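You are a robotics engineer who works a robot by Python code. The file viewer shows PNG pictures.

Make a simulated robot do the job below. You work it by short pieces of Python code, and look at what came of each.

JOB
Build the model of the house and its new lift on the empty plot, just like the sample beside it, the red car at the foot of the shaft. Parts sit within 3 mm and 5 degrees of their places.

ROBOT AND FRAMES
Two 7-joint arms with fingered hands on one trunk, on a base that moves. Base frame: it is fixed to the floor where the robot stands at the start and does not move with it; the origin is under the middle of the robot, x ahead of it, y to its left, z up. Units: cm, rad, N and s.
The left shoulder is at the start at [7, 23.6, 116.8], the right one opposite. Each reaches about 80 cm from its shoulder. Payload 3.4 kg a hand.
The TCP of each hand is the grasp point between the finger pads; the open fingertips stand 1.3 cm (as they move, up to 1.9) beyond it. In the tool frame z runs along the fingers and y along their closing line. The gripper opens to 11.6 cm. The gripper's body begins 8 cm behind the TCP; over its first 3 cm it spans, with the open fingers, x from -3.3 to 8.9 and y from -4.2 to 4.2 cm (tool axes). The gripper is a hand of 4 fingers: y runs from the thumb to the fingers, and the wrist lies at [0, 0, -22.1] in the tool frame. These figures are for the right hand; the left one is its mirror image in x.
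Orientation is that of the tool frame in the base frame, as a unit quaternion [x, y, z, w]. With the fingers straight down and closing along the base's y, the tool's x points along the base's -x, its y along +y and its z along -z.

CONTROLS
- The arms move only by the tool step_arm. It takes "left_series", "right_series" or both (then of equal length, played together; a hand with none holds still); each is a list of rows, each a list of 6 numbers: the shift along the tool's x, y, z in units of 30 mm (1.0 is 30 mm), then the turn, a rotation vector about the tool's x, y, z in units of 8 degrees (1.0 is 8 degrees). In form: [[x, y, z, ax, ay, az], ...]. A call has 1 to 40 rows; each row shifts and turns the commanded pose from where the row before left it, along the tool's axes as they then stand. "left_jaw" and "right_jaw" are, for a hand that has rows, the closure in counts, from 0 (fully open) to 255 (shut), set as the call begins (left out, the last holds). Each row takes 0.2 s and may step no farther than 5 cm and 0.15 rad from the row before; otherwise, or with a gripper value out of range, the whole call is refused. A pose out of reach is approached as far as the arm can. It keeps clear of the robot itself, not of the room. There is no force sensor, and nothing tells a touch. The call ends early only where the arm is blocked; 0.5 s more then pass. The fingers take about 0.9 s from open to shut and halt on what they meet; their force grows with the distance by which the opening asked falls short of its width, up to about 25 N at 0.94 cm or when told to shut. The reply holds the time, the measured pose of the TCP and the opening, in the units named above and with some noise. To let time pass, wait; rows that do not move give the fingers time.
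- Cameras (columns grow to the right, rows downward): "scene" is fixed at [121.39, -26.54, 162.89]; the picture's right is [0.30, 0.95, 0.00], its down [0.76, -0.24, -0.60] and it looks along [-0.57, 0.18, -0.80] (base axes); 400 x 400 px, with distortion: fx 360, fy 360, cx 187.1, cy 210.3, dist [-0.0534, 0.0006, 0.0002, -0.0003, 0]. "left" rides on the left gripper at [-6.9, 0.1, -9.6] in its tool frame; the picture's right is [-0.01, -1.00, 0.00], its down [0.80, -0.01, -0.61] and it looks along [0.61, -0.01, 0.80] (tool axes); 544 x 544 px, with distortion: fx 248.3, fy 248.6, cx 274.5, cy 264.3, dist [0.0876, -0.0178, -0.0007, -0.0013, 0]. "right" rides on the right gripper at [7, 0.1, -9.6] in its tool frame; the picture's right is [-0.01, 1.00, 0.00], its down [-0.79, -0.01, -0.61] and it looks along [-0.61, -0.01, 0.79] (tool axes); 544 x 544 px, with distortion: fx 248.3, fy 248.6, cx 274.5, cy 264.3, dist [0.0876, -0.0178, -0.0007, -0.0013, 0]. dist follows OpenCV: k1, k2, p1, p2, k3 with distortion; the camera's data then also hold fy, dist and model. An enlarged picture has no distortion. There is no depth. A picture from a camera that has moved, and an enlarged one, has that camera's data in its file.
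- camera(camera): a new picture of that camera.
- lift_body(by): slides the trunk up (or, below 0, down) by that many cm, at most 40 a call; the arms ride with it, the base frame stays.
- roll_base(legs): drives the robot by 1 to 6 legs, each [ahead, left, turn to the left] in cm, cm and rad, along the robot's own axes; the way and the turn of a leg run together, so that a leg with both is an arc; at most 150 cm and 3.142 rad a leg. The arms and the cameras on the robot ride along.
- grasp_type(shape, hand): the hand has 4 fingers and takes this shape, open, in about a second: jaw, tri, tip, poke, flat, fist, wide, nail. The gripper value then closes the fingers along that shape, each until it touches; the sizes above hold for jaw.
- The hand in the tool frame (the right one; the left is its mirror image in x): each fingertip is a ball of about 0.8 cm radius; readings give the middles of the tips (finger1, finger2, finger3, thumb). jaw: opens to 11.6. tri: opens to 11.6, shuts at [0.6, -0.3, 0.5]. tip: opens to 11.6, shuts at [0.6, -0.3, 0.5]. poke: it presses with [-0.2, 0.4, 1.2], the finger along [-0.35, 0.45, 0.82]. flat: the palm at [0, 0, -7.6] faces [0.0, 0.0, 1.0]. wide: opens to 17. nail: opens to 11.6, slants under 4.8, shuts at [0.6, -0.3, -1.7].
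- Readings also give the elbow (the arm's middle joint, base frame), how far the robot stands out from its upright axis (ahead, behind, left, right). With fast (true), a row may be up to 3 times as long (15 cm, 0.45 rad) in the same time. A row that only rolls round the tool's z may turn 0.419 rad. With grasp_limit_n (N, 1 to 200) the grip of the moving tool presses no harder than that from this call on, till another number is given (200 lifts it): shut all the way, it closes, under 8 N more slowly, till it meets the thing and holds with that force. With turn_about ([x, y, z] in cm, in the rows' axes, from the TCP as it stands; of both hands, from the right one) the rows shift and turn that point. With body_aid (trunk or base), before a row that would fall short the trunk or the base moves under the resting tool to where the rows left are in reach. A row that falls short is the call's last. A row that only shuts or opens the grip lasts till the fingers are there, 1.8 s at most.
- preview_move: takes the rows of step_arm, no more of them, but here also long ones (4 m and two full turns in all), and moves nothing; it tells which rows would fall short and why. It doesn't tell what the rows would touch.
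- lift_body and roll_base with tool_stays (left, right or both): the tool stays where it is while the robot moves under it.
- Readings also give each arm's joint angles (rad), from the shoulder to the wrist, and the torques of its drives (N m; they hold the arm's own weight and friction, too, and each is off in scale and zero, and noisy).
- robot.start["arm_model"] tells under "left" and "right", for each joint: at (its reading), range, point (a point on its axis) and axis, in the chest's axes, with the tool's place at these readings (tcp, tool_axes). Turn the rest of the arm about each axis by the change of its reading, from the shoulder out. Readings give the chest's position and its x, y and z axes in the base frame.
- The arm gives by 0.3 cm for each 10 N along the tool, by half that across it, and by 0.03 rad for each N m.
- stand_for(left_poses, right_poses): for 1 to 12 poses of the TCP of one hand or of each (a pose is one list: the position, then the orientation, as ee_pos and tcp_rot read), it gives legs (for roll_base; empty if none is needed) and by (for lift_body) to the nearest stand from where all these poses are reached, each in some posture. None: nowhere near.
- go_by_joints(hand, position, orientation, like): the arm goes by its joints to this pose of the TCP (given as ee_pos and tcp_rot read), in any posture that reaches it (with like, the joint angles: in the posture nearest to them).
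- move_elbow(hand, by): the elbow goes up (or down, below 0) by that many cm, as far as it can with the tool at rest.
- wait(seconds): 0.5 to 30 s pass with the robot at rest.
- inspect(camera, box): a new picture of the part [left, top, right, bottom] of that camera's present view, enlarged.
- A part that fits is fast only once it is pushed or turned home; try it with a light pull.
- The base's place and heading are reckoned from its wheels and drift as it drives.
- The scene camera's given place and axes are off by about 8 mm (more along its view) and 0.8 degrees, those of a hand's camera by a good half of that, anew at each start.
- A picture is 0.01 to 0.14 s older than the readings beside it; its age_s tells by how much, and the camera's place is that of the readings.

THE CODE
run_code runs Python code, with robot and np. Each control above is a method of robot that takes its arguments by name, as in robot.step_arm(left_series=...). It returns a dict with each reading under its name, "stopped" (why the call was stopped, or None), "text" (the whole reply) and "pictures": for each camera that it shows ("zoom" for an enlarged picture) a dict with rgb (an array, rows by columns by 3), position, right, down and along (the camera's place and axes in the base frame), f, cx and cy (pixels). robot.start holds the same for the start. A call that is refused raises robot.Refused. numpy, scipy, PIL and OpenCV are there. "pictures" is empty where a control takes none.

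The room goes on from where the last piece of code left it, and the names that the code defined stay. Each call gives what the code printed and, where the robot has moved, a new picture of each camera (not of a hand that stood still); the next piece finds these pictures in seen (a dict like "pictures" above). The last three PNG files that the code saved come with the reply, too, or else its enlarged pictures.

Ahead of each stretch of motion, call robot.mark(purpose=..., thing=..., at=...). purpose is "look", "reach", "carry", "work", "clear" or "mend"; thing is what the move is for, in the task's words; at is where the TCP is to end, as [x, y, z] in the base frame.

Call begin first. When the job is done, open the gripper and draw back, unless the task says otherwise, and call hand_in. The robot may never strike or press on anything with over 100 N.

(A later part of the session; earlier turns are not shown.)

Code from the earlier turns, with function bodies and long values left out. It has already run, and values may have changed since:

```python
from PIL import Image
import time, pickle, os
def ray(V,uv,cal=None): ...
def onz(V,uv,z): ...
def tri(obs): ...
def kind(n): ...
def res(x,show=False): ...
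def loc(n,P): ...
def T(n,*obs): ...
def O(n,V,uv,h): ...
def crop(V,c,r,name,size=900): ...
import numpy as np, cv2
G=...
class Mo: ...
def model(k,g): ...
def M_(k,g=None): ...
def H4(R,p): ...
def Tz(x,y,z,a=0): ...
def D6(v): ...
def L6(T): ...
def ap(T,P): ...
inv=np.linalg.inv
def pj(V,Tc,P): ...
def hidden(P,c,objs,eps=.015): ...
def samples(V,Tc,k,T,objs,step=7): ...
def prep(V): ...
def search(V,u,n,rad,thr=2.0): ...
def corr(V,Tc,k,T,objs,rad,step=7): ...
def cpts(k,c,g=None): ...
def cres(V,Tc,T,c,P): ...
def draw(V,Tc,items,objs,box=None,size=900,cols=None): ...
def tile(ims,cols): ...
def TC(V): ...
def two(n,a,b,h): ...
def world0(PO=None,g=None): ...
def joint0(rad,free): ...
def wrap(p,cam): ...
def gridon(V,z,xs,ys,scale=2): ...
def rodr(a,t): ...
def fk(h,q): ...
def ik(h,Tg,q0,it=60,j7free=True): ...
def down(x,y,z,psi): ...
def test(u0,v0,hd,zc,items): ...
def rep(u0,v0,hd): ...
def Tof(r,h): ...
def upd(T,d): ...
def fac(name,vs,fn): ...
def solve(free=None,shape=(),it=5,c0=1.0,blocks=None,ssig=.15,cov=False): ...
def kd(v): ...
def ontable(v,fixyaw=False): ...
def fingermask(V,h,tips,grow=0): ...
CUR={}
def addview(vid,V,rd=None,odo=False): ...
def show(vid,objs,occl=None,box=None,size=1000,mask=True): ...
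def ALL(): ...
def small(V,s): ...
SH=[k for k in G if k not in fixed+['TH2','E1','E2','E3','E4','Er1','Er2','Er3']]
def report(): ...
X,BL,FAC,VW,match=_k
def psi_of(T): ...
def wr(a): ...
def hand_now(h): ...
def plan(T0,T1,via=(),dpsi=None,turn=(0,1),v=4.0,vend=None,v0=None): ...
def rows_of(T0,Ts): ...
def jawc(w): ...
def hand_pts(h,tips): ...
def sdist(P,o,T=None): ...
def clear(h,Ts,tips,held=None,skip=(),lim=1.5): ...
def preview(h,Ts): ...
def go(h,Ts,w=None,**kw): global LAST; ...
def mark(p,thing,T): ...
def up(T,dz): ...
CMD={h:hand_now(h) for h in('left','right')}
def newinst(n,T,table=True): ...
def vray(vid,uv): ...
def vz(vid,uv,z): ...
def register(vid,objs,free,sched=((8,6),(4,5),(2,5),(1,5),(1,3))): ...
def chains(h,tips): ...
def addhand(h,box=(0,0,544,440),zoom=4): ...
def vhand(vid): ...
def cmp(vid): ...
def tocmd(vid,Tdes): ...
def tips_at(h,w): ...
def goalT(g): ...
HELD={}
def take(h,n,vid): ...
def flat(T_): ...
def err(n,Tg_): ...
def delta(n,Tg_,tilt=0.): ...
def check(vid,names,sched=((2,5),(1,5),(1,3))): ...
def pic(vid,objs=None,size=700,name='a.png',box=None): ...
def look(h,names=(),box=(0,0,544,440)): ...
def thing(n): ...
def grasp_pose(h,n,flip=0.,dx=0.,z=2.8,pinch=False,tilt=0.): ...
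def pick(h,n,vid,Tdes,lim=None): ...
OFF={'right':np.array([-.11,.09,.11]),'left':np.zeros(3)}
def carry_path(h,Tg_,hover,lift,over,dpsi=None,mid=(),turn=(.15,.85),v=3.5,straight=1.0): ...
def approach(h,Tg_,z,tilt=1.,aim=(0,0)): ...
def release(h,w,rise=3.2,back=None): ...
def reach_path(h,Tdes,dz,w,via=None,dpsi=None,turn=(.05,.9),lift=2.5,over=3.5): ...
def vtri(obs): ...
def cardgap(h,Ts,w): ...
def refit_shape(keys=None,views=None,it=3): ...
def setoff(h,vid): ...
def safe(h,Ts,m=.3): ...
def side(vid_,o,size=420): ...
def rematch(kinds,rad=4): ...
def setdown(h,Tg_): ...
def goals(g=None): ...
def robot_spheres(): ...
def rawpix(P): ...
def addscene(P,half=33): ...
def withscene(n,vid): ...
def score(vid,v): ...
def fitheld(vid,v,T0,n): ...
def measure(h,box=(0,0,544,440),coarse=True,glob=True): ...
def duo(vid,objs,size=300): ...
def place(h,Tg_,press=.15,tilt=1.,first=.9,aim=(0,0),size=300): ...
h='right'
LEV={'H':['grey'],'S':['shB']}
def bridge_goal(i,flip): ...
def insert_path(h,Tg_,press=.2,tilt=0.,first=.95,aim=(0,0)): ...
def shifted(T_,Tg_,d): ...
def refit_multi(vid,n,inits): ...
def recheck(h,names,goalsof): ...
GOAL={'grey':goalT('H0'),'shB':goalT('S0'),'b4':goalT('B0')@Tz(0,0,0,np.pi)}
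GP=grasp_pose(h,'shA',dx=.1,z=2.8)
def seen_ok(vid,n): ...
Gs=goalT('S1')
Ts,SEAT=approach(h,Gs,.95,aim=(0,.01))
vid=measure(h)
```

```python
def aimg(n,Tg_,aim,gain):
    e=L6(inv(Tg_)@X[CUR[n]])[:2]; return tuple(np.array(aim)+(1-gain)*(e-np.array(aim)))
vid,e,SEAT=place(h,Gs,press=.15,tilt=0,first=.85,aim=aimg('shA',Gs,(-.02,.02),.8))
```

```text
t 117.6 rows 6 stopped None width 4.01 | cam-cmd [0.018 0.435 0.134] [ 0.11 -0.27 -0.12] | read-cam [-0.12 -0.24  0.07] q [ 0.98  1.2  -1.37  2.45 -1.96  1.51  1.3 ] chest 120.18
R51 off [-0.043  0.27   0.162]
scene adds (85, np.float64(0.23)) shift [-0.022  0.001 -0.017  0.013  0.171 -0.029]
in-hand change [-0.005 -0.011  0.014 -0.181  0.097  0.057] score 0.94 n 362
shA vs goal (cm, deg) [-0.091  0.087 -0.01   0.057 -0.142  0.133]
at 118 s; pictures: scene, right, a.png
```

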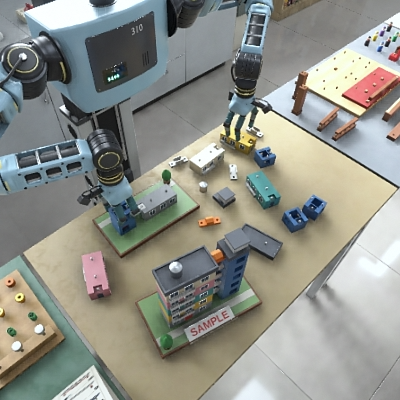

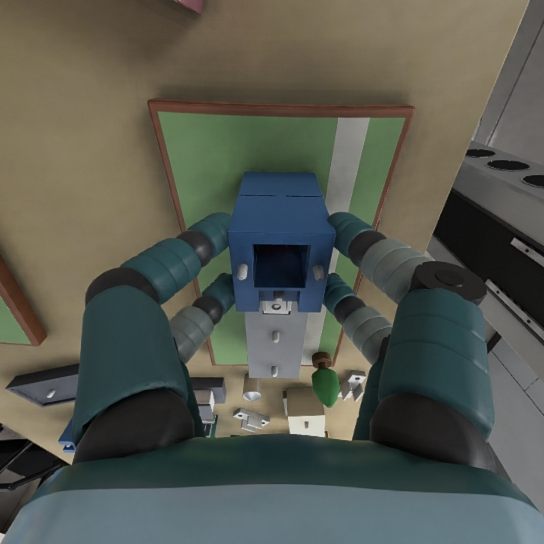

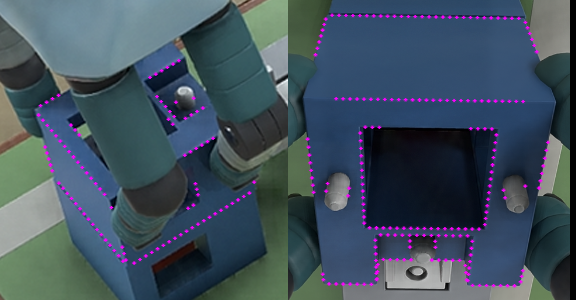

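```python
def nudge(h,Tg_,d,ease=.12):
    T0=CMD[h].copy(); mark('carry',thing(HELD[h][0]),T0); go(h,[shifted(T0,Tg_,(d[0]*.5,d[1]*.5,ease)),shifted(T0,Tg_,(d[0],d[1],ease))])
nudge(h,Gs,(.09,-.07))
release(h,6.0,rise=2.9); LEV['S'].append('shA'); GOAL['shA']=goalT('S1')
vid=recheck(h,['shA','shB','b4','grey'],GOAL); duo(vid,[CUR['shA'],CUR['shB']],400)
for fl in(0,np.pi):
    GP=grasp_pose(h,'pink',flip=fl,dx=0,z=2.7); Ts=reach_path(h,GP,3.8,6.4,lift=1.5,over=4,via=[[70,-31,92.5]])
```

```text
t 118.3 rows 2 stopped None width 4.01 | cam-cmd [0.007 0.385 0.108] [ 0.12 -0.18 -0.12] | read-cam [-0.02 -0.1  -0.13] q [ 0.98  1.2  -1.37  2.45 -1.96  1.5   1.3 ] chest 120.16
release {'table': 7.22, 'other hand': 38.9}
t 120.8 rows 6 stopped None width 5.99 | cam-cmd [-0.221  0.227 -0.142] [ 0.02 -0.16 -0.08] | read-cam [ 0.07 -0.13  0.06] q [ 1.03  1.22 -1.31  2.49 -1.87  1.56  1.31] chest 120.17
0.86 0.88 shA vs goal (cm, deg) [-0.027 -0.015 -0.011  0.076 -0.014  0.222]
0.81 0.84 shB vs goal (cm, deg) [-0.023  0.014  0.011  0.05  -0.095 -0.062]
0.84 0.95 b4 vs goal (cm, deg) [ 0.042 -0.076  0.019 -0.065 -0.019 -0.126]
0.93 0.89 grey vs goal (cm, deg) [-0.014  0.037  0.001  0.062 -0.024  0.074]
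13 psi 0.2 [ 77.521 -37.039  87.071] {'pink@0': (2.31, 12), 'shA@5': (1.73, 1), 'table': 5.76, 'other hand': 39.3} {'table': 10.45, 'other hand': 39.3} every row is in reach
18 psi -179.8 [ 77.521 -37.039  87.071] {'pink@0': (2.31, 17), 'shA@5': (1.45, 5), 'table': 5.76, 'other hand': 39.3} {'table': 10.43, 'other hand': 39.3} every row is in reach
at 121 s; pictures: scene, right, a.png
```

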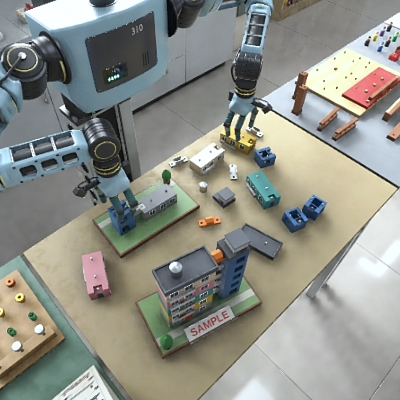

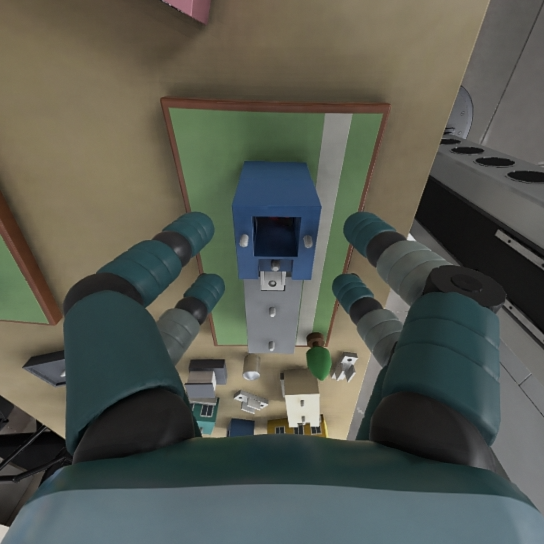

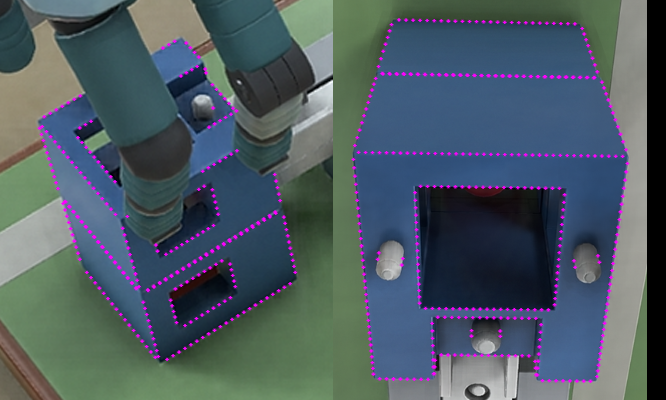

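```python
GP=grasp_pose(h,'pink',flip=0,dx=2.5,z=2.7); Ts=reach_path(h,GP,4.5,6.4,lift=1.5,over=3.5,via=[[71,-31.5,92.5]]); safe(h,Ts)
mark('reach',thing('pink'),Ts[-1]); go(h,Ts,w=6.4); vidR=look(h,['pink']); setoff(h,vidR)
h='left'; vid=look(h,['yellow']); setoff(h,vid); seen_ok(vid,'yellow')
pick(h,'yellow',vid,grasp_pose(h,'yellow',flip=np.pi,dx=0,z=2.7))
Gs=goalT('H1'); Ts=carry_path(h,Gs,1.7,lift=4.5,over=3.5,mid=[[50,13,91.5],[62,-3,93.5]],turn=(.15,.8),v=4)
Image.fromarray(seen['scene']['rgb'][:8,:8]).save('a.png')
```

```text
13 psi 0.2 [ 80.021 -37.031  87.774] {'shA@5': (1.67, 1), 'table': 6.46, 'other hand': 39.3} {'table': 10.44, 'other hand': 39.3} every row is in reach
t 123.9 rows 13 stopped None width 6.35 | cam-cmd [-0.168  0.33   0.023] [ 0.05 -0.02  0.21] | read-cam [ 0.14 -0.14  0.03] q [ 0.99  1.4  -1.27  2.   -1.78  1.36 -0.52] chest 120.17
R55 vision - cmd [-0.16  0.3   0.09] [ 0.09 -0.04  0.18]
R55 vision - camN [ 0.   -0.03  0.07] [ 0.03 -0.01 -0.02]
R55 vision - read [-0.13  0.11  0.04] [ 0.09 -0.04 -0.07]
pink@0 moved [ 0.003 -0.001  0.001  0.004 -0.001 -0.01 ] 329 of 329 med 0.53
L56 vision - cmd [ 0.03 -0.1   0.14] [-0.05 -0.17 -0.08]
L56 vision - camN [-0.07 -0.07  0.01] [ 0.02  0.07 -0.02]
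L56 vision - read [ 0.04 -0.04 -0.05] [ 0.02 -0.03  0.06]
yellow@0 moved [ 0.004  0.     0.    -0.    -0.008 -0.017] 357 of 357 med 0.45
score 0.82
{'yellow@0': (0.65, 2), 'table': 1.7, 'other hand': 52.5}
t 125.3 rows 5 stopped None width 6.35 | cam-cmd [-0.011 -0.096  0.225] [ 0.05  0.18 -0.12] | read-cam [ 0.03 -0.   -0.19] q [ 0.96  1.5  -1.58  2.41 -2.08  1.21 -0.37] chest 120.17
t 126.8 rows 1 stopped None width 4.42 | cam-cmd [-0.021 -0.085  0.174] [ 0.06  0.18 -0.12] | read-cam [ 0.04 -0.   -0.18] q [ 0.96  1.49 -1.58  2.41 -2.08  1.21 -0.37] chest 120.17
[[-1.93, 3.09, 0.39], [1.9, 2.92, 0.45], [1.91, -2.88, 0.42], [-1.93, -2.83, 0.38]]
23 psi 110.9 [ 60.603 -16.801  90.126] {'held-grey@5': (1.6, 22), 'held-shC@0': (1.92, 3), 'held-b4@11': (0.5, 22), 'table': 1.9, 'other hand': 13.4} every row is in reach
at 127 s; pictures: scene, right, left, a.png
```

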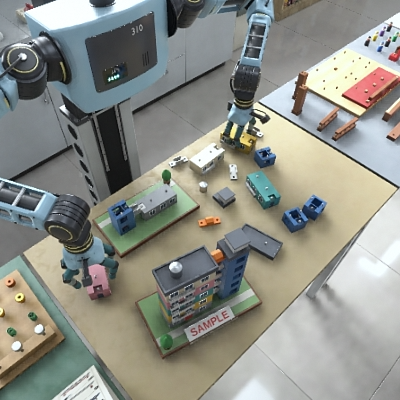

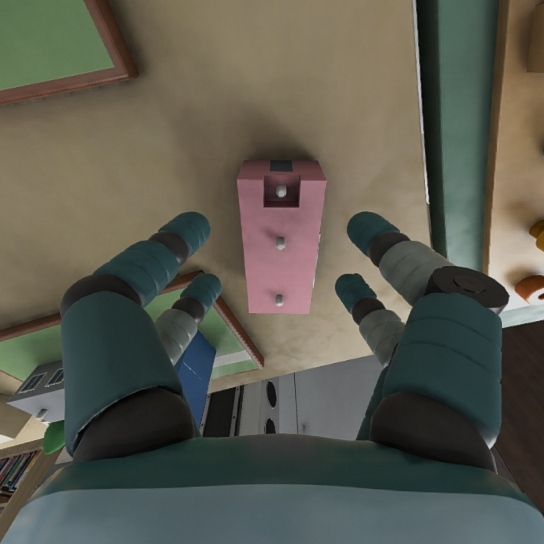

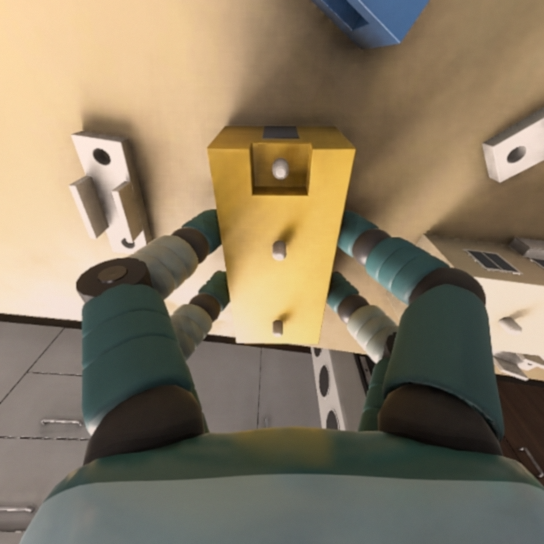

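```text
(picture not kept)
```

```python
OFF['left']=np.array([-.14,.0,.1])
Ts=carry_path(h,Gs@Tz(-.08,0,0),1.75,lift=4.8,over=4.5,mid=[[50,13,91.8],[62,-3,94]],turn=(.15,.8),v=4); safe(h,Ts)
mark('carry',thing('yellow'),Ts[-1]); go(h,Ts)
vid=measure(h); e=err('yellow',Gs); duo(vid,[CUR['yellow'],CUR['b4']],450)
```

```text
23 psi 110.9 [ 60.744 -16.826  90.218] {'held-grey@5': (1.69, 22), 'held-b4@11': (0.55, 22), 'table': 1.9, 'other hand': 13.3} every row is in reach
t 132.8 rows 23 stopped None width 4.42 | cam-cmd [-0.118  0.11   0.043] [-0.03 -0.15 -0.02] | read-cam [-0.04 -0.    0.06] q [ 1.32  0.03 -1.62  1.79 -1.83  1.57 -1.45] chest 120.17
L57 off [-0.148  0.098  0.064]
scene adds (184, np.float64(0.17)) shift [-0.008  0.01  -0.009  0.151  0.06   0.023]
in-hand change [ 0.038  0.064  0.093 -0.313 -0.297  0.506] score 0.77 n 394
yellow vs goal (cm, deg) [-0.135  0.096  1.807 -0.225 -0.333  0.543]
at 133 s; pictures: scene, left, a.png
```

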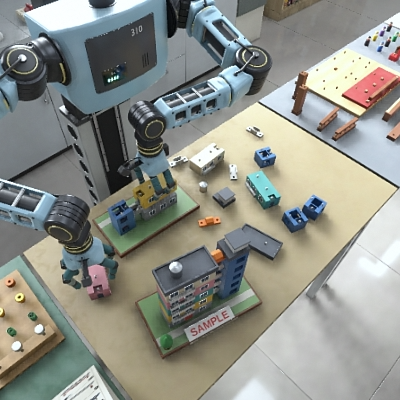

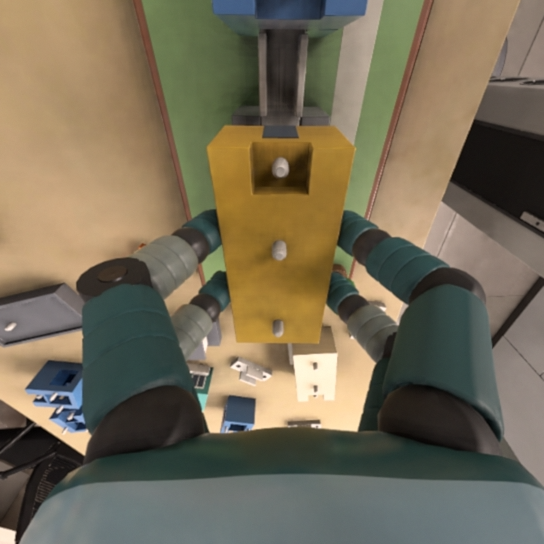

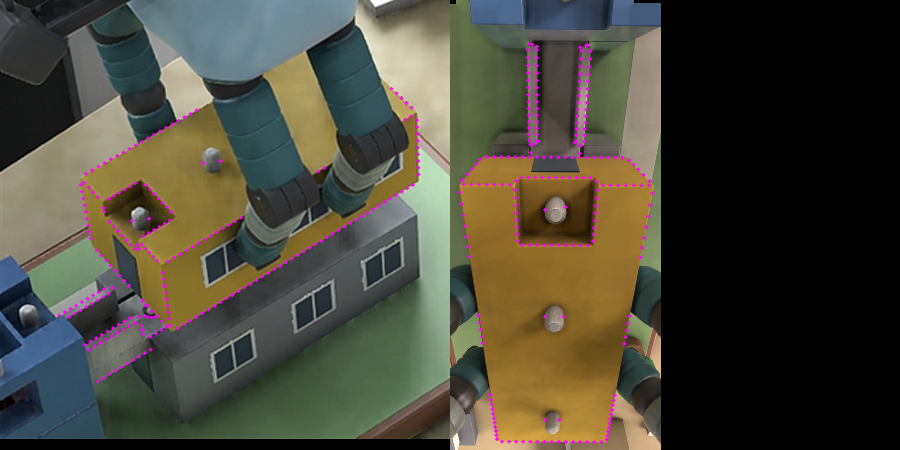

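```python
vid,e,SEAT=place(h,Gs,press=.15,tilt=.5,first=1.3,aim=(-.09,0.0))
```

```text
t 134.9 rows 9 stopped None width 4.42 | cam-cmd [-0.183 -0.036  0.152] [-0.15 -0.02 -0.01] | read-cam [ 0.04 -0.   -0.02] q [ 1.3   0.02 -1.66  1.77 -1.86  1.54 -1.46] chest 120.17
L59 off [-0.1    0.035  0.211]
scene adds (178, np.float64(0.26)) shift [ 0.004 -0.006  0.014 -0.017 -0.034  0.049]
in-hand change [-0.01  -0.008  0.027 -0.022  0.239  0.136] score 0.78 n 391
yellow vs goal (cm, deg) [-0.018  0.004  0.024 -0.31  -0.016  0.184]
at 135 s; pictures: scene, left, a.png
```

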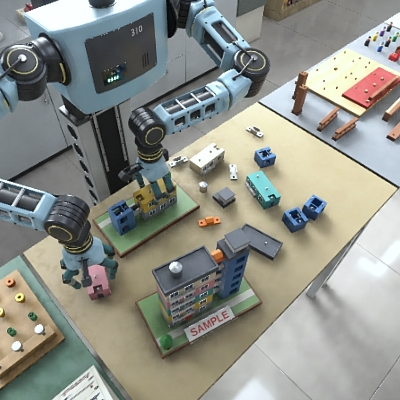

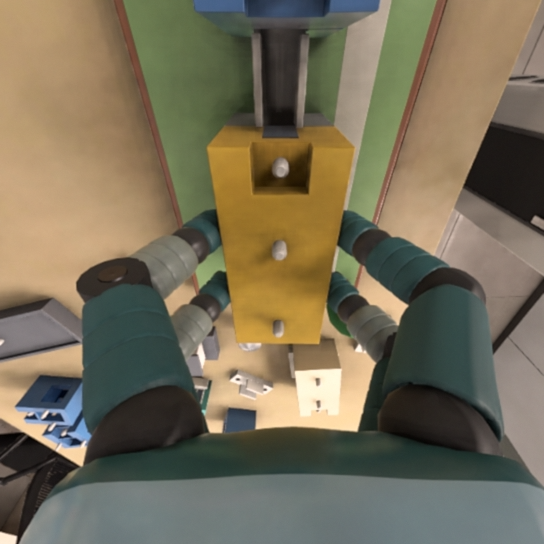

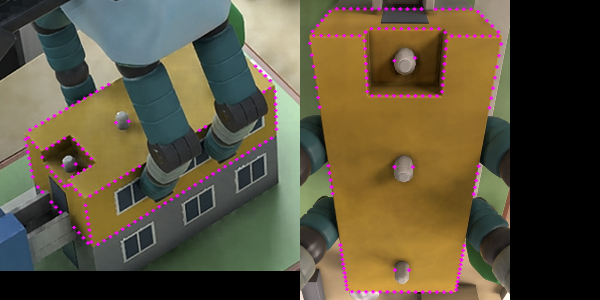

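```python
release(h,6.4,rise=3.0); LEV['H'].append('yellow'); GOAL['yellow']=goalT('H1')
vid=recheck(h,['yellow'],GOAL)
T8=np.radians(9)
GP=grasp_pose(h,'b2',flip=np.pi,z=1.4,pinch=True,tilt=T8)
Ts=reach_path(h,GP,3.4,3.0,via=[[52,6,93]],lift=2,over=4.5); safe(h,Ts)
mark('reach',thing('b2'),Ts[-1]); go(h,Ts,w=3.0)
vid=look(h,['b2']); setoff(h,vid); seen_ok(vid,'b2'); pic(vid,[CUR['b2']],400)
```

```text
release {'table': 7.01, 'other hand': 13.3}
t 137.3 rows 6 stopped None width 6.45 | cam-cmd [-0.175  0.231 -0.047] [-0.07  0.02  0.11] | read-cam [-0.01 -0.12  0.07] q [ 1.34  0.03 -1.61  1.8  -1.81  1.58 -1.45] chest 120.17
0.77 0.93 yellow vs goal (cm, deg) [-0.01   0.02  -0.012  0.099 -0.005  0.08 ]
19 psi -150.1 [37.501 22.637 85.572] {'yellow@4': (1.08, 0), 'b2@0': (2.23, 18), 'table': 3.97, 'other hand': 13.6} {'table': 10.22, 'other hand': 13.6} every row is in reach
t 142.2 rows 19 stopped None width 2.92 | cam-cmd [-0.052  0.202  0.076] [ 0.17 -0.14 -0.3 ] | read-cam [-0.04 -0.22  0.04] q [ 1.08  1.71 -1.58  2.28 -1.76  1.28 -0.89] chest 120.01
L63 vision - cmd [-0.05  0.06  0.09] [ 0.04  0.02 -0.22]
L63 vision - camN [ 0.   -0.14  0.01] [-0.14  0.16  0.07]
L63 vision - read [ 0.04  0.08 -0.03] [-0.09 -0.03 -0.05]
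b2@0 moved [-0.003  0.001 -0.     0.001 -0.004 -0.008] 288 of 291 med 0.78
score 0.69
at 142 s; pictures: scene, left, a.png
```

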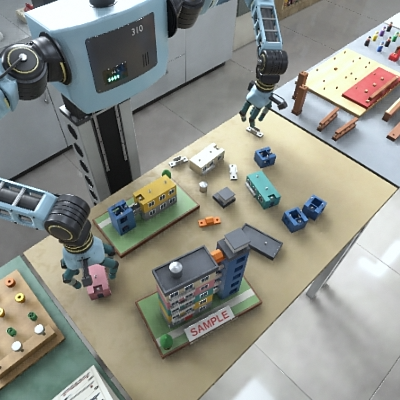

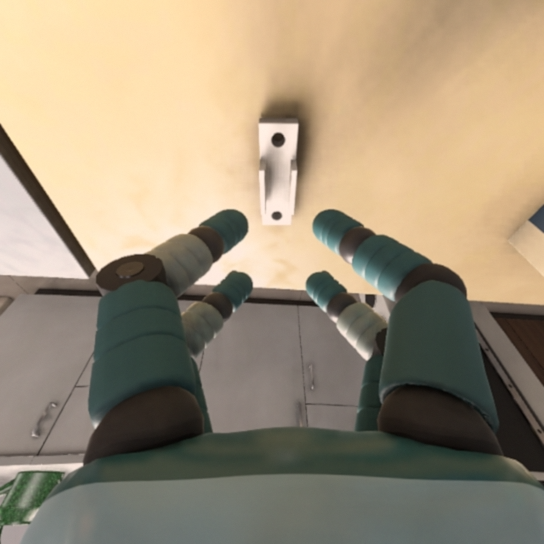

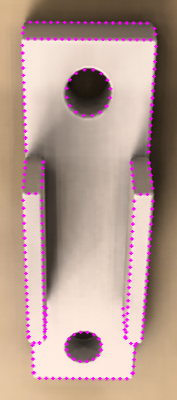

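```python
BS=['BL','BW','BT','bh','bhr','RL','RH','RT']; G.update(bhr=.35,BW=1.95)
t0=time.time(); rematch(['bridge'],4); solve(shape=SH,it=3); rematch(['bridge'],3); solve(shape=SH,it=2); print(round(time.time()-t0),{k:round(float(G[k]),3) for k in BS+['L','W','H','SL','SW','nw','nx','snx']},X['table'][2,3]); setoff(h,vid)
for n_ in('grey','shB','shA','yellow'): GOAL[n_]=goalT({'grey':'H0','shB':'S0','shA':'S1','yellow':'H1'}[n_]); err(n_,GOAL[n_])
pick(h,'b2',vid,grasp_pose(h,'b2',flip=np.pi,z=1.4,pinch=True,tilt=T8))
Gs=bridge_goal(1,0); OFF['left']=np.array([-.14,.05,.1])
Ts=carry_path(h,Gs,2.0,lift=7,over=4,mid=[[52,12,94],[63,-8,97]],turn=(.12,.8),v=4); safe(h,Ts)
mark('carry',thing('b2'),Ts[-1]); go(h,Ts)
vid=measure(h); err('b2',Gs); duo(vid,[CUR['b2'],CUR['yellow'],CUR['shA']],500)
```

```text
19 {'BL': 6.074, 'BW': 1.941, 'BT': 0.71, 'bh': 2.296, 'bhr': 0.339, 'RL': 2.656, 'RH': 1.95, 'RT': 0.28, 'L': 10.957, 'W': 4.966, 'H': 3.771, 'SL': 4.978, 'SW': 4.577, 'nw': 1.058, 'nx': 3.885, 'snx': -0.895} 79.99136529207509
grey vs goal (cm, deg) [-0.019  0.036  0.001  0.077 -0.053 -0.001]
shB vs goal (cm, deg) [-0.031  0.02  -0.011  0.191 -0.161 -0.117]
shA vs goal (cm, deg) [-0.033 -0.015 -0.017  0.237 -0.03   0.256]
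yellow vs goal (cm, deg) [-0.015  0.019 -0.011  0.093 -0.015  0.085]
{'b2@0': (0.39, 3), 'table': 0.43, 'other hand': 61.3}
t 143.6 rows 5 stopped None width 2.92 | cam-cmd [-0.019  0.072  0.045] [ 0.08  0.   -0.43] | read-cam [-0.01 -0.02 -0.03] q [ 1.02  1.65 -1.63  2.22 -1.82  1.19 -0.87] chest 120.01
t 144.9 rows 1 stopped None width 1.07 | cam-cmd [-0.057  0.076  0.041] [ 0.11 -0.01 -0.43] | read-cam [-0.   -0.02 -0.04] q [ 1.02  1.65 -1.63  2.22 -1.82  1.19 -0.87] chest 120.01
[[-1.88, 1.73, 0.51], [1.92, 0.83, 0.5], [1.92, -0.67, 0.49], [-1.77, -1.76, 0.47]]
peg span 4.581 holes 4.593 shift [-0.026  0.001 -0.   ]
24 psi 110.5 [ 62.636 -21.794  92.454] {'held-yellow@4': (1.14, 23), 'held-shA@5': (1.14, 23), 'table': 0.58, 'other hand': 7.7} every row is in reach
t 150.8 rows 24 stopped None width 1.07 | cam-cmd [ 0.018 -0.044  0.162] [-0.04  0.26 -0.09] | read-cam [-0.04 -0.08 -0.01] q [ 1.42 -0.3  -1.65  1.42 -1.69  1.67 -1.5 ] chest 120.61
L64 off [ 0.046 -0.015  0.113]
scene adds (96, np.float64(0.24)) shift [-0.036  0.007 -0.059  0.213  0.434 -0.128]
in-hand change [ 0.094  0.109  0.122 -0.56   0.2    1.251] score 0.75 n 270
b2 vs goal (cm, deg) [ 0.218  0.254  2.133 -0.734  0.255  1.228]
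at 151 s; pictures: scene, left, a.png
```

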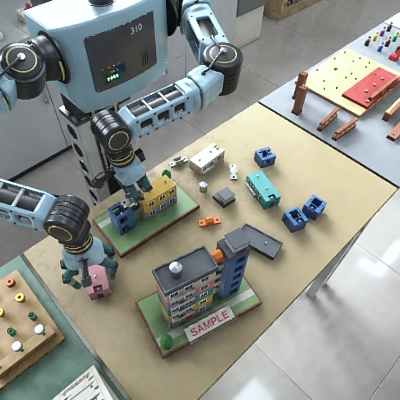

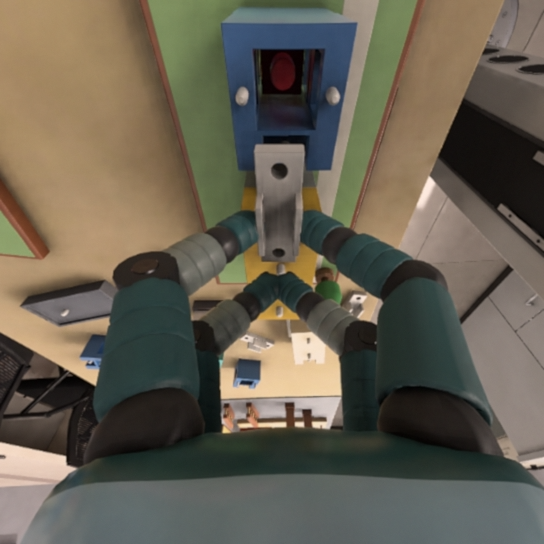

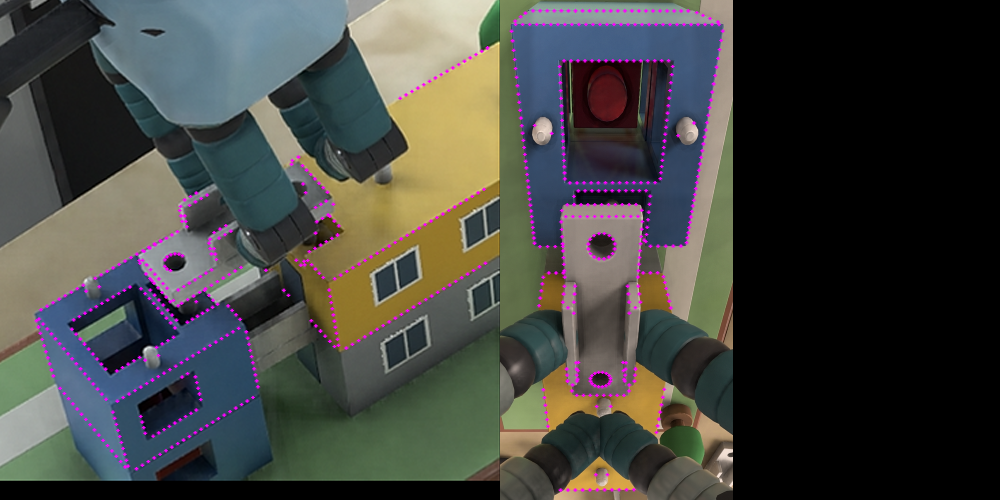

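```python
def approach(h,Tg_,z,tilt=1.,aim=(0,0)):
    n=HELD[h][0]; Ts_=delta(n,Tg_@Tz(*aim,0),tilt)@CMD[h]; z0=CMD[h][2,3]-Ts_[2,3]; D=z0-z
    return [up(Ts_,z0-D*f) for f in((.08,.25,.55,.85,1) if D>.5 else (.1,.55,1))],Ts_
Ts,SEAT=approach(h,Gs,1.0); go(h,Ts)
vid=measure(h); err('b2',Gs); duo(vid,[CUR['b2']],300)
```

```text
t 152.1 rows 5 stopped None width 1.07 | cam-cmd [-0.031  0.107  0.053] [ 0.14  0.09 -0.18] | read-cam [-0.1  -0.04  0.08] q [ 1.41 -0.29 -1.68  1.45 -1.71  1.65 -1.49] chest 120.61
L66 off [-0.107  0.096  0.151]
scene adds (85, np.float64(0.2)) shift [-0.02   0.    -0.026  0.     0.25  -0.026]
in-hand change [ 0.018 -0.006  0.035 -0.148 -0.211  0.078] score 0.81 n 271
b2 vs goal (cm, deg) [-0.144 -0.113  1.069 -0.141 -0.099 -0.043]
at 152 s; pictures: scene, left, a.png
```

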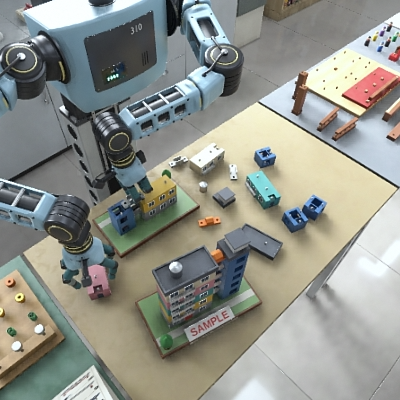

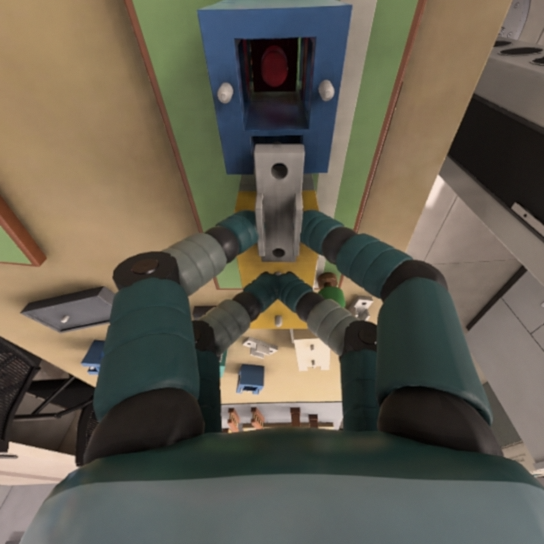

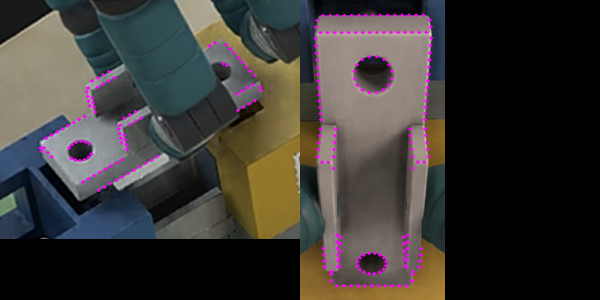

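```python
def edge(h,Tg_,d,z):
    "small sideways step d (goal axes) while going down to height z over the seat"
    n=HELD[h][0]; e=L6(inv(Tg_)@X[CUR[n]]); T0=CMD[h].copy(); dz=z-e[2]
    go(h,[shifted(T0,Tg_,(d[0],d[1],dz*.4)),shifted(T0,Tg_,(d[0],d[1],dz))])
    vid=measure(h); e2=err(n,Tg_); print('asked',np.round(d,3),'got',(e2[:2]-e[:2]).round(3)); duo(vid,[CUR[n]],200); return vid,e2
vid,e=edge(h,Gs,(.085,.065),.92)
```

```text
t 152.8 rows 2 stopped None width 1.07 | cam-cmd [-0.197  0.053  0.142] [ 0.16  0.26 -0.1 ] | read-cam [ 0.24  0.02 -0.02] q [ 1.41 -0.29 -1.68  1.44 -1.72  1.64 -1.5 ] chest 120.61
L68 off [-0.072  0.089  0.149]
scene adds (81, np.float64(0.15)) shift [-0.029  0.003 -0.041  0.087  0.385 -0.062]
in-hand change [-0.006  0.003 -0.009  0.086  0.14  -0.027] score 0.8 n 271
b2 vs goal (cm, deg) [-0.046 -0.016  0.908 -0.079  0.037 -0.079]
asked [0.085 0.065] got [0.098 0.096]
at 153 s; pictures: scene, a.png
```

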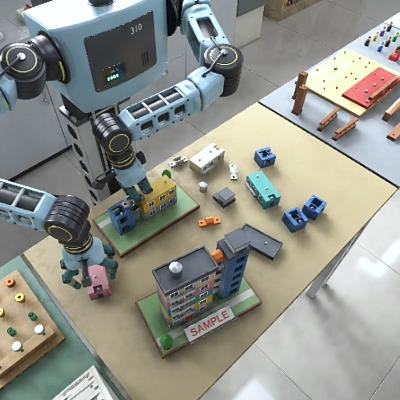

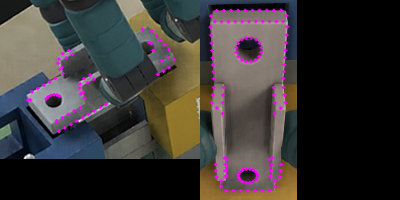

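```python
vid,e=edge(h,Gs,(.035,.008),.6)
def finish(h,Tg_,e,press=.1):
    T0=CMD[h].copy(); n=HELD[h][0]; dz=e[2]+press
    go(h,[up(T0,-dz*f) for f in(.3,.65,1)]); vid=measure(h); e=err(n,Tg_); duo(vid,[CUR[n]],350); return vid,e
if e[2]<.68 and abs(e[4])<1.5: vid,e=finish(h,Gs,e)
```

```text
t 153.5 rows 2 stopped None width 1.07 | cam-cmd [-0.12   0.092  0.149] [ 0.01  0.22 -0.11] | read-cam [ 0.06 -0.02 -0.07] q [ 1.41 -0.29 -1.69  1.44 -1.72  1.64 -1.5 ] chest 120.61
L70 off [-0.081  0.075  0.116]
scene adds (83, np.float64(0.21)) shift [-0.034 -0.005 -0.042 -0.147  0.381  0.035]
in-hand change [-0.048 -0.023  0.008 -0.068  0.161 -1.389] score 0.79 n 272
b2 vs goal (cm, deg) [-0.049 -0.041  0.577 -0.115  0.168 -1.427]
asked [0.035 0.008] got [-0.003 -0.025]
t 154.5 rows 3 stopped None width 1.07 | cam-cmd [-0.128  0.116  0.189] [ 0.03  0.24 -0.14] | read-cam [ 0.02 -0.13 -0.09] q [ 1.4  -0.3  -1.7   1.43 -1.73  1.63 -1.5 ] chest 120.61
L72 off [-0.073  0.067  0.208]
scene adds (71, np.float64(0.19)) shift [-0.004  0.003  0.     0.193 -0.018 -0.014]
in-hand change [-0.009 -0.008  0.006  0.617 -0.019 -0.318] score 0.73 n 226
b2 vs goal (cm, deg) [-0.048 -0.045 -0.003  0.477  0.163 -1.749]
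at 154 s; pictures: scene, left, a.png
```

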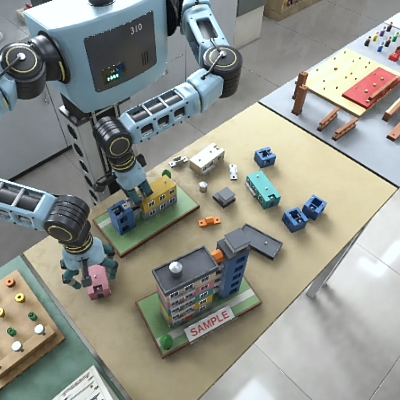

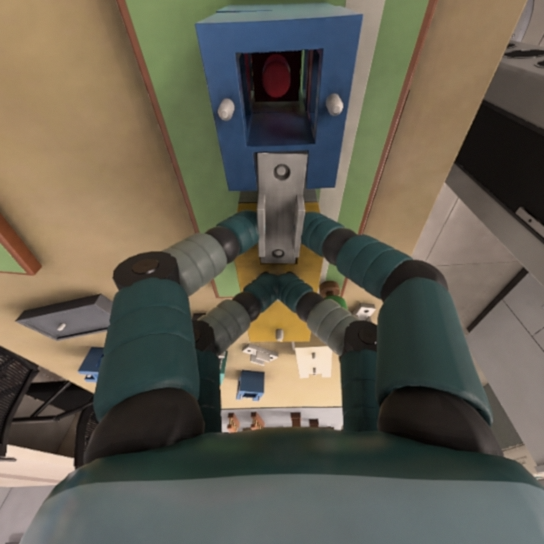

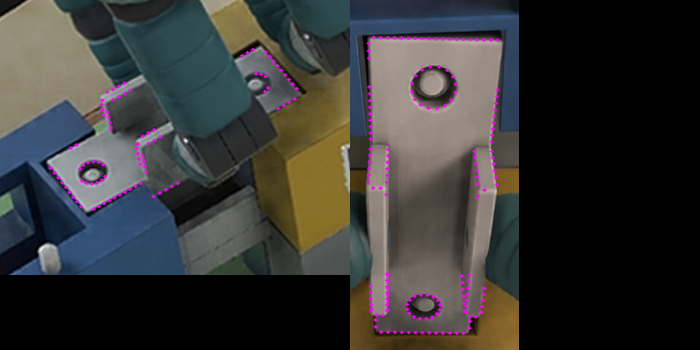

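```python
release(h,3.0,rise=2.6); GOAL['b2']=goalT('B1')
vid=recheck(h,['yellow','shA','b2','shB','grey'],GOAL); duo(vid,[CUR[n] for n in('yellow','shA','b2','shB')],600)
```

```text
release {'yellow@4': (0.05, 0), 'b2@5': (0.49, 0), 'table': 8.64, 'other hand': 8.2}
t 156.9 rows 6 stopped None width 2.96 | cam-cmd [-0.142 -0.108  0.026] [ 0.07  0.26 -0.13] | read-cam [0.12 0.11 0.05] q [ 1.44 -0.29 -1.65  1.45 -1.69  1.67 -1.49] chest 120.61
0.81 0.91 yellow vs goal (cm, deg) [-0.057  0.009 -0.003  0.093 -0.044  0.038]
0.81 0.87 shA vs goal (cm, deg) [-0.042 -0.07  -0.004  0.075 -0.017  1.01 ]
0.78 0.9 b2 vs goal (cm, deg) [-0.076 -0.037  0.015  0.047  0.036 -1.991]
0.82 0.83 shB vs goal (cm, deg) [-0.033 -0.025  0.005 -0.052  0.014  0.044]
0.89 0.91 grey vs goal (cm, deg) [-0.051  0.041  0.034  0.183 -0.048  0.022]
at 157 s; pictures: scene, left, a.png
```

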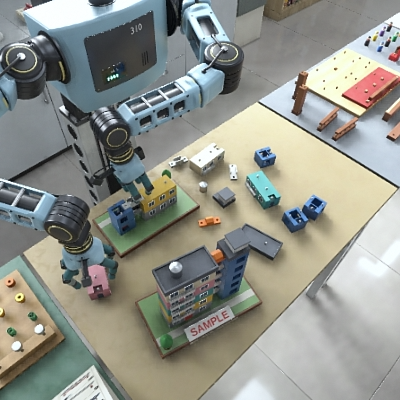

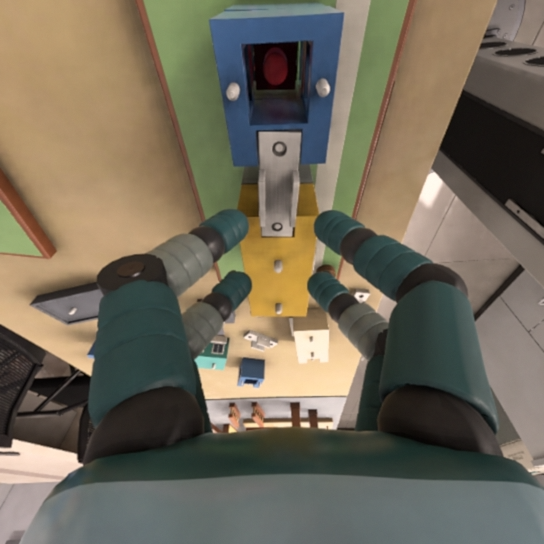

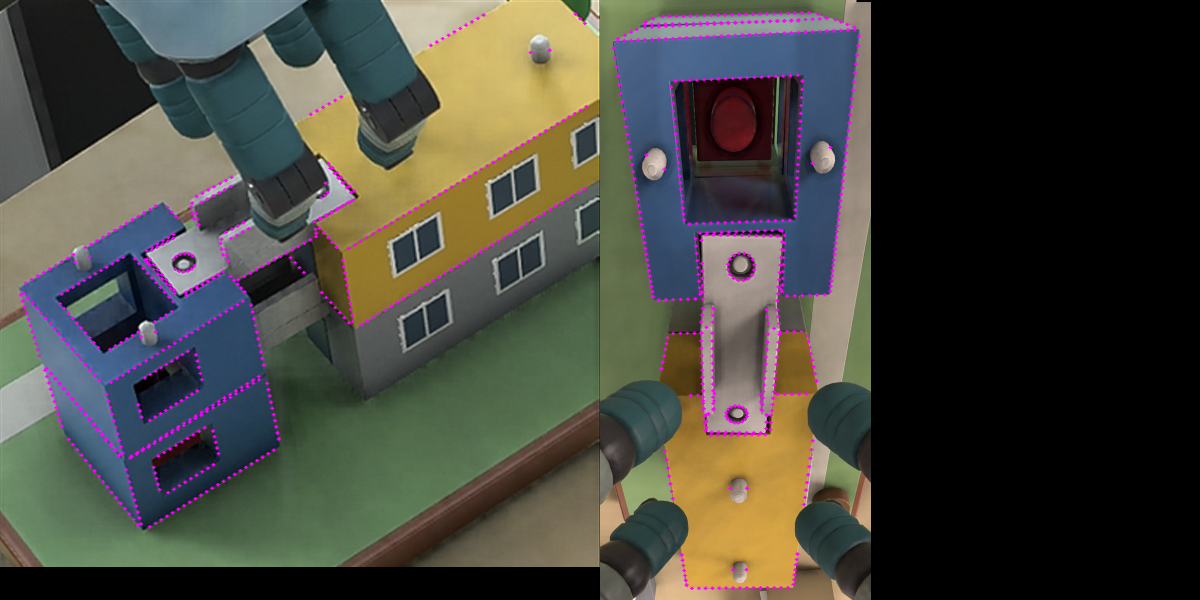

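```python
def fetch(h,n,w,dz,via=None,lift=2,over=4,dpsi=None,turn=(.05,.9),**gk):
    Ts=reach_path(h,grasp_pose(h,n,**gk),dz,w,via=via,lift=lift,over=over,dpsi=dpsi,turn=turn); safe(h,Ts)
    c=clear(h,Ts,tips_at(h,w)); assert min(v[0] if isinstance(v,tuple) else v for v in c.values())>.4
    mark('reach',thing(n),Ts[-1]); go(h,Ts,w=w)
    vid=look(h,[n]); setoff(h,vid); pic(vid,[CUR[n]],250); seen_ok(vid,n)
    pick(h,n,vid,grasp_pose(h,n,**gk))
def bring(h,Tg_,hover,aim=(0,0),off=None,**kw):
    n=HELD[h][0]
    if off is not None: OFF[h]=np.array(off,float)
    Ts=carry_path(h,Tg_@Tz(*aim,0),hover,**kw); safe(h,Ts); mark('carry',thing(n),Ts[-1]); go(h,Ts)
    vid=measure(h); e=err(n,Tg_); duo(vid,[CUR[n]],350); return vid,e
fetch(h,'teal',6.4,4.0,via=[[63,-5,95.5]],flip=np.pi,dx=0,z=2.7)
Gs=GOAL['teal']=goalT('H2')
vid,e=bring(h,Gs,1.75,aim=(-.15,-.05),off=(-.14,.06,.1),lift=9,over=3.5,mid=[[63.5,0,97]],turn=(.15,.8),v=4)
```

```text
16 psi -174.1 [64.51  14.616 87.079] {'teal@0': (2.39, 15), 'table': 5.78, 'other hand': 8.3} {'table': 11.53, 'other hand': 8.3} every row is in reach
t 160.5 rows 16 stopped None width 6.38 | cam-cmd [ 0.04  -0.046  0.084] [ 0.19  0.21 -0.17] | read-cam [-0.12  0.06  0.04] q [ 1.3   0.77 -1.56  1.72 -1.79  1.43 -0.95] chest 120.28
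L76 vision - cmd [-0.12 -0.06  0.16] [ 0.25  0.26 -0.17]
L76 vision - camN [-0.16 -0.01  0.08] [ 0.06  0.05 -0.01]
L76 vision - read [-0.04 -0.07  0.04] [-0.09  0.13 -0.09]
teal@0 moved [ 0.005 -0.001  0.001 -0.001 -0.013 -0.024] 354 of 354 med 0.67
score 0.73
{'teal@0': (0.65, 4), 'table': 1.65, 'other hand': 41.0}
t 161.8 rows 5 stopped None width 6.38 | cam-cmd [-0.052  0.081  0.105] [ 0.34 -0.02 -0.25] | read-cam [-0.02  0.    0.04] q [ 1.23  0.75 -1.59  1.66 -1.85  1.34 -0.97] chest 120.28
t 163.3 rows 1 stopped None width 4.47 | cam-cmd [-0.051  0.088  0.055] [ 0.34 -0.02 -0.22] | read-cam [-0.   -0.04 -0.07] q [ 1.23  0.75 -1.59  1.66 -1.85  1.34 -0.97] chest 120.28
[[-1.89, 2.98, 0.5], [1.85, 2.94, 0.37], [1.88, -2.94, 0.42], [-1.88, -2.89, 0.35]]
19 psi 111.0 [ 60.669 -16.841  94.007] {'held-yellow@5': (1.67, 18), 'held-b2@7': (0.54, 18), 'table': 1.8, 'other hand': 13.4} every row is in reach
t 167.5 rows 19 stopped None width 4.46 | cam-cmd [-0.176 -0.182  0.047] [ 0.01 -0.12  0.03] | read-cam [0.06 0.23 0.15] q [ 1.42  0.03 -1.59  1.81 -1.72  1.58 -1.43] chest 120.47
L77 off [-0.057 -0.076  0.105]
scene adds (191, np.float64(0.22)) shift [-0.001 -0.004  0.004 -0.017  0.042  0.038]
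in-hand change [-0.026  0.014  0.082 -0.644 -0.153  0.601] score 0.77 n 393
teal vs goal (cm, deg) [-0.02   0.002  1.837 -0.469 -0.138  0.618]
at 168 s; pictures: scene, left, a.png
```

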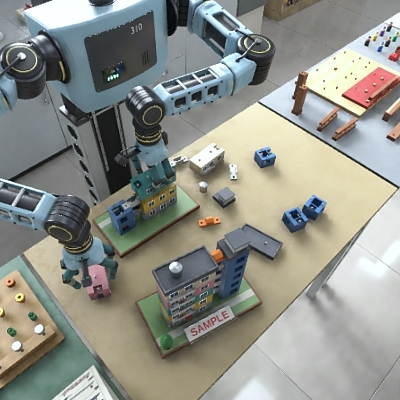

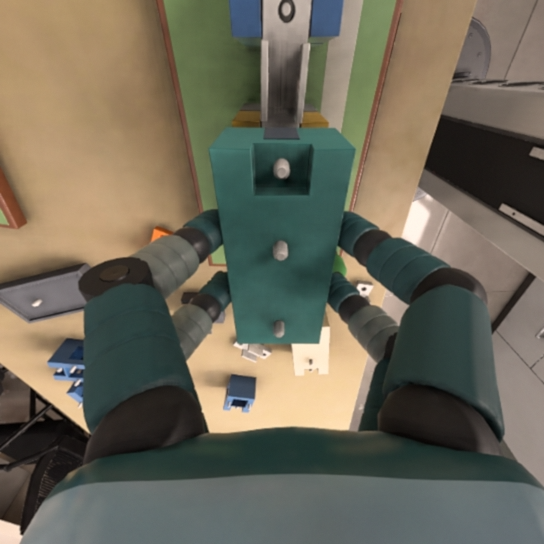

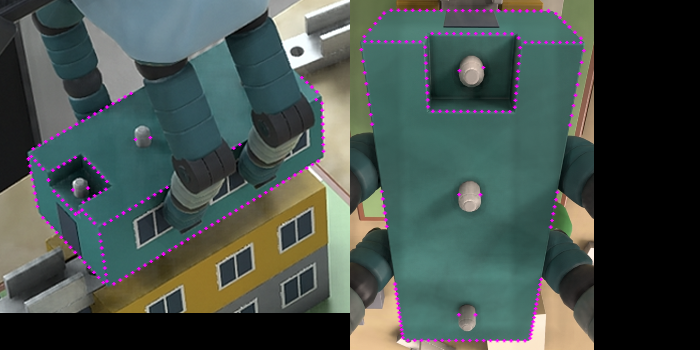

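```python
def stage(h,Tg_,z,aim,tilt=.5):
    n=HELD[h][0]; Ts,_=approach(h,Tg_,z,tilt=tilt,aim=aim); go(h,Ts); vid=measure(h); e=err(n,Tg_); duo(vid,[CUR[n]],250); return vid,e
def home(h,Tg_,e,d=(0,0),press=.13):
    T0=CMD[h].copy(); n=HELD[h][0]; dz=e[2]+press; mark('carry',thing(n),up(T0,-dz))
    go(h,[shifted(T0,Tg_,(d[0],d[1],-dz*f)) for f in(.12,.32,.55,.8,1)]); vid=measure(h); e=err(n,Tg_); duo(vid,[CUR[n]],300); return vid,e
vid,e=stage(h,Gs,.92,(-.075,0))
want=np.array([-.05,.01])
if e[2]<1.05 and np.linalg.norm(e[:2]-want)<.2: vid,e=home(h,Gs,e,d=(want-e[:2])*.65)
```

```text
t 169.2 rows 5 stopped None width 4.46 | cam-cmd [-0.145 -0.06   0.055] [-0.08  0.18  0.13] | read-cam [0.03 0.06 0.09] q [ 1.41  0.03 -1.61  1.81 -1.74  1.56 -1.44] chest 120.47
L79 off [-0.167  0.037  0.05 ]
scene adds (187, np.float64(0.2)) shift [-0.004  0.004 -0.006  0.085  0.055  0.018]
in-hand change [-0.001  0.003 -0.011  0.202 -0.094 -0.07 ] score 0.76 n 392
teal vs goal (cm, deg) [-0.22  -0.076  0.855 -0.35  -0.179  0.057]
t 170.4 rows 5 stopped None width 4.46 | cam-cmd [-0.071 -0.099  0.214] [-0.01  0.1   0.21] | read-cam [-0.01  0.06 -0.11] q [ 1.4   0.02 -1.63  1.79 -1.75  1.54 -1.44] chest 120.48
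L81 off [-0.076 -0.033  0.173]
scene adds (185, np.float64(0.22)) shift [-0.001 -0.005  0.002 -0.033  0.035  0.042]
in-hand change [-0.01  -0.007  0.016  0.038  0.164  0.051] score 0.77 n 386
teal vs goal (cm, deg) [-0.02   0.036  0.009 -0.262 -0.046  0.109]
at 170 s; pictures: scene, left, a.png
```

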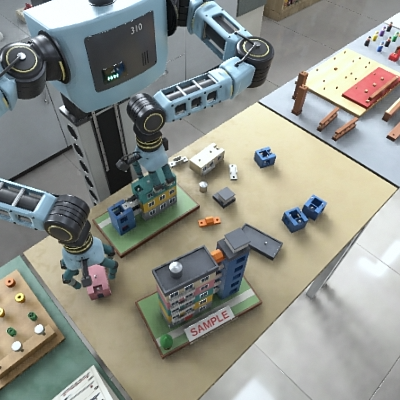

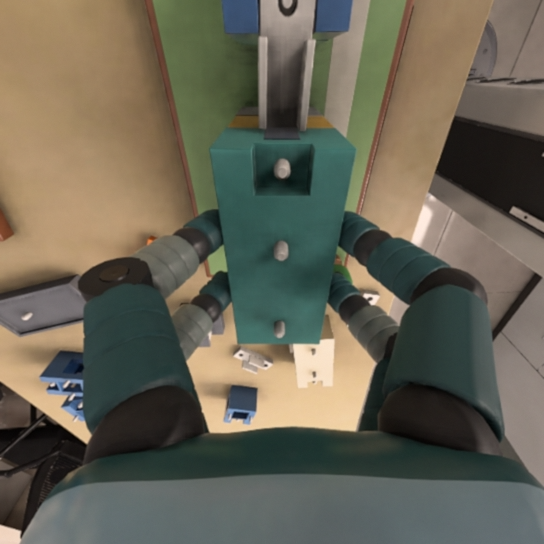

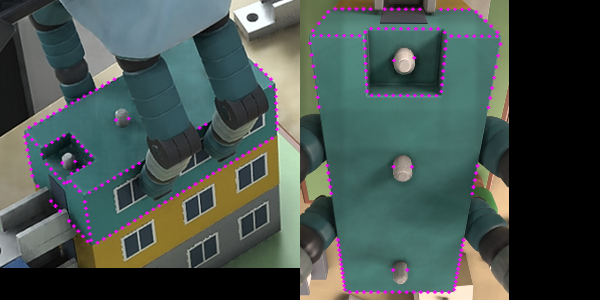

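```python
release(h,6.4,rise=3.0); LEV['H'].append('teal')
vid=recheck(h,['teal','shA','b2'],GOAL)
fetch(h,'shE',5.9,3.9,via=[[66,3,96]],flip=0,dx=.1,z=2.8)
Gs=GOAL['shE']=goalT('S2'); OFF[h]=np.array([-.1,0,.1])
Ts=carry_path(h,Gs@Tz(-.1,0,0),1.8,lift=9,over=4,mid=[[70,5,99],[66,-17,101]],dpsi=np.radians(171),turn=(.1,.8),v=4)
```

```text
release {'table': 10.88, 'other hand': 13.3}
t 172.8 rows 6 stopped None width 6.52 | cam-cmd [0.009 0.06  0.044] [-0.09  0.09  0.14] | read-cam [-0.05 -0.07 -0.01] q [ 1.44  0.02 -1.57  1.81 -1.7   1.59 -1.44] chest 120.47
0.78 0.93 teal vs goal (cm, deg) [-0.017  0.049 -0.006  0.091  0.033  0.136]
0.73 0.83 shA vs goal (cm, deg) [-0.053 -0.074 -0.023  0.122  0.019  0.852]
0.71 0.91 b2 vs goal (cm, deg) [-0.079 -0.043  0.006  0.068 -0.002 -1.844]
16 psi 119.9 [74.968 26.012 87.076] {'teal@5': (1.4, 0), 'shE@0': (2.24, 15), 'table': 5.78, 'other hand': 13.5} {'table': 14.07, 'other hand': 13.5} every row is in reach
t 176.4 rows 16 stopped None width 5.88 | cam-cmd [-0.107  0.002  0.229] [-0.16  0.02 -0.28] | read-cam [ 0.05  0.13 -0.03] q [ 1.36  0.4  -1.53  0.76 -1.67  1.39 -2.7 ] chest 120.63
L85 vision - cmd [-0.07  0.03  0.19] [-0.2   0.04 -0.27]
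L85 vision - camN [ 0.04  0.03 -0.04] [-0.04  0.02  0.01]
L85 vision - read [-0.01 -0.1  -0.01] [ 0.   -0.08 -0.13]
shE@0 moved [ 0.001 -0.    -0.    -0.     0.004 -0.005] 379 of 381 med 0.35
score 0.85
{'shE@0': (0.57, 2), 'table': 1.68, 'other hand': 47.4}
t 178.1 rows 5 stopped None width 5.88 | cam-cmd [0.082 0.059 0.044] [ 0.1   0.01 -0.  ] | read-cam [-0.17 -0.09  0.1 ] q [ 1.29  0.33 -1.55  0.64 -1.68  1.31 -2.74] chest 120.63
t 179.5 rows 1 stopped None width 4.04 | cam-cmd [0.031 0.029 0.004] [0.1  0.01 0.01] | read-cam [-0.17 -0.09  0.1 ] q [ 1.29  0.34 -1.55  0.64 -1.68  1.31 -2.74] chest 120.63
[[-1.81, 2.92, 0.5], [1.86, 2.95, 0.45], [1.95, -2.66, 0.41], [-1.88, -2.69, 0.44]]
32 psi -68.9 [ 64.642 -27.178  94.156] {'held-shA@7': (1.13, 31), 'shD@0': (1.68, 0), 'held-shD@0': (1.94, 3), 'held-b2@8': (0.59, 31), 'table': 1.88, 'other hand': 8.1} every row is in reach
at 180 s; pictures: scene, left, a.png
```

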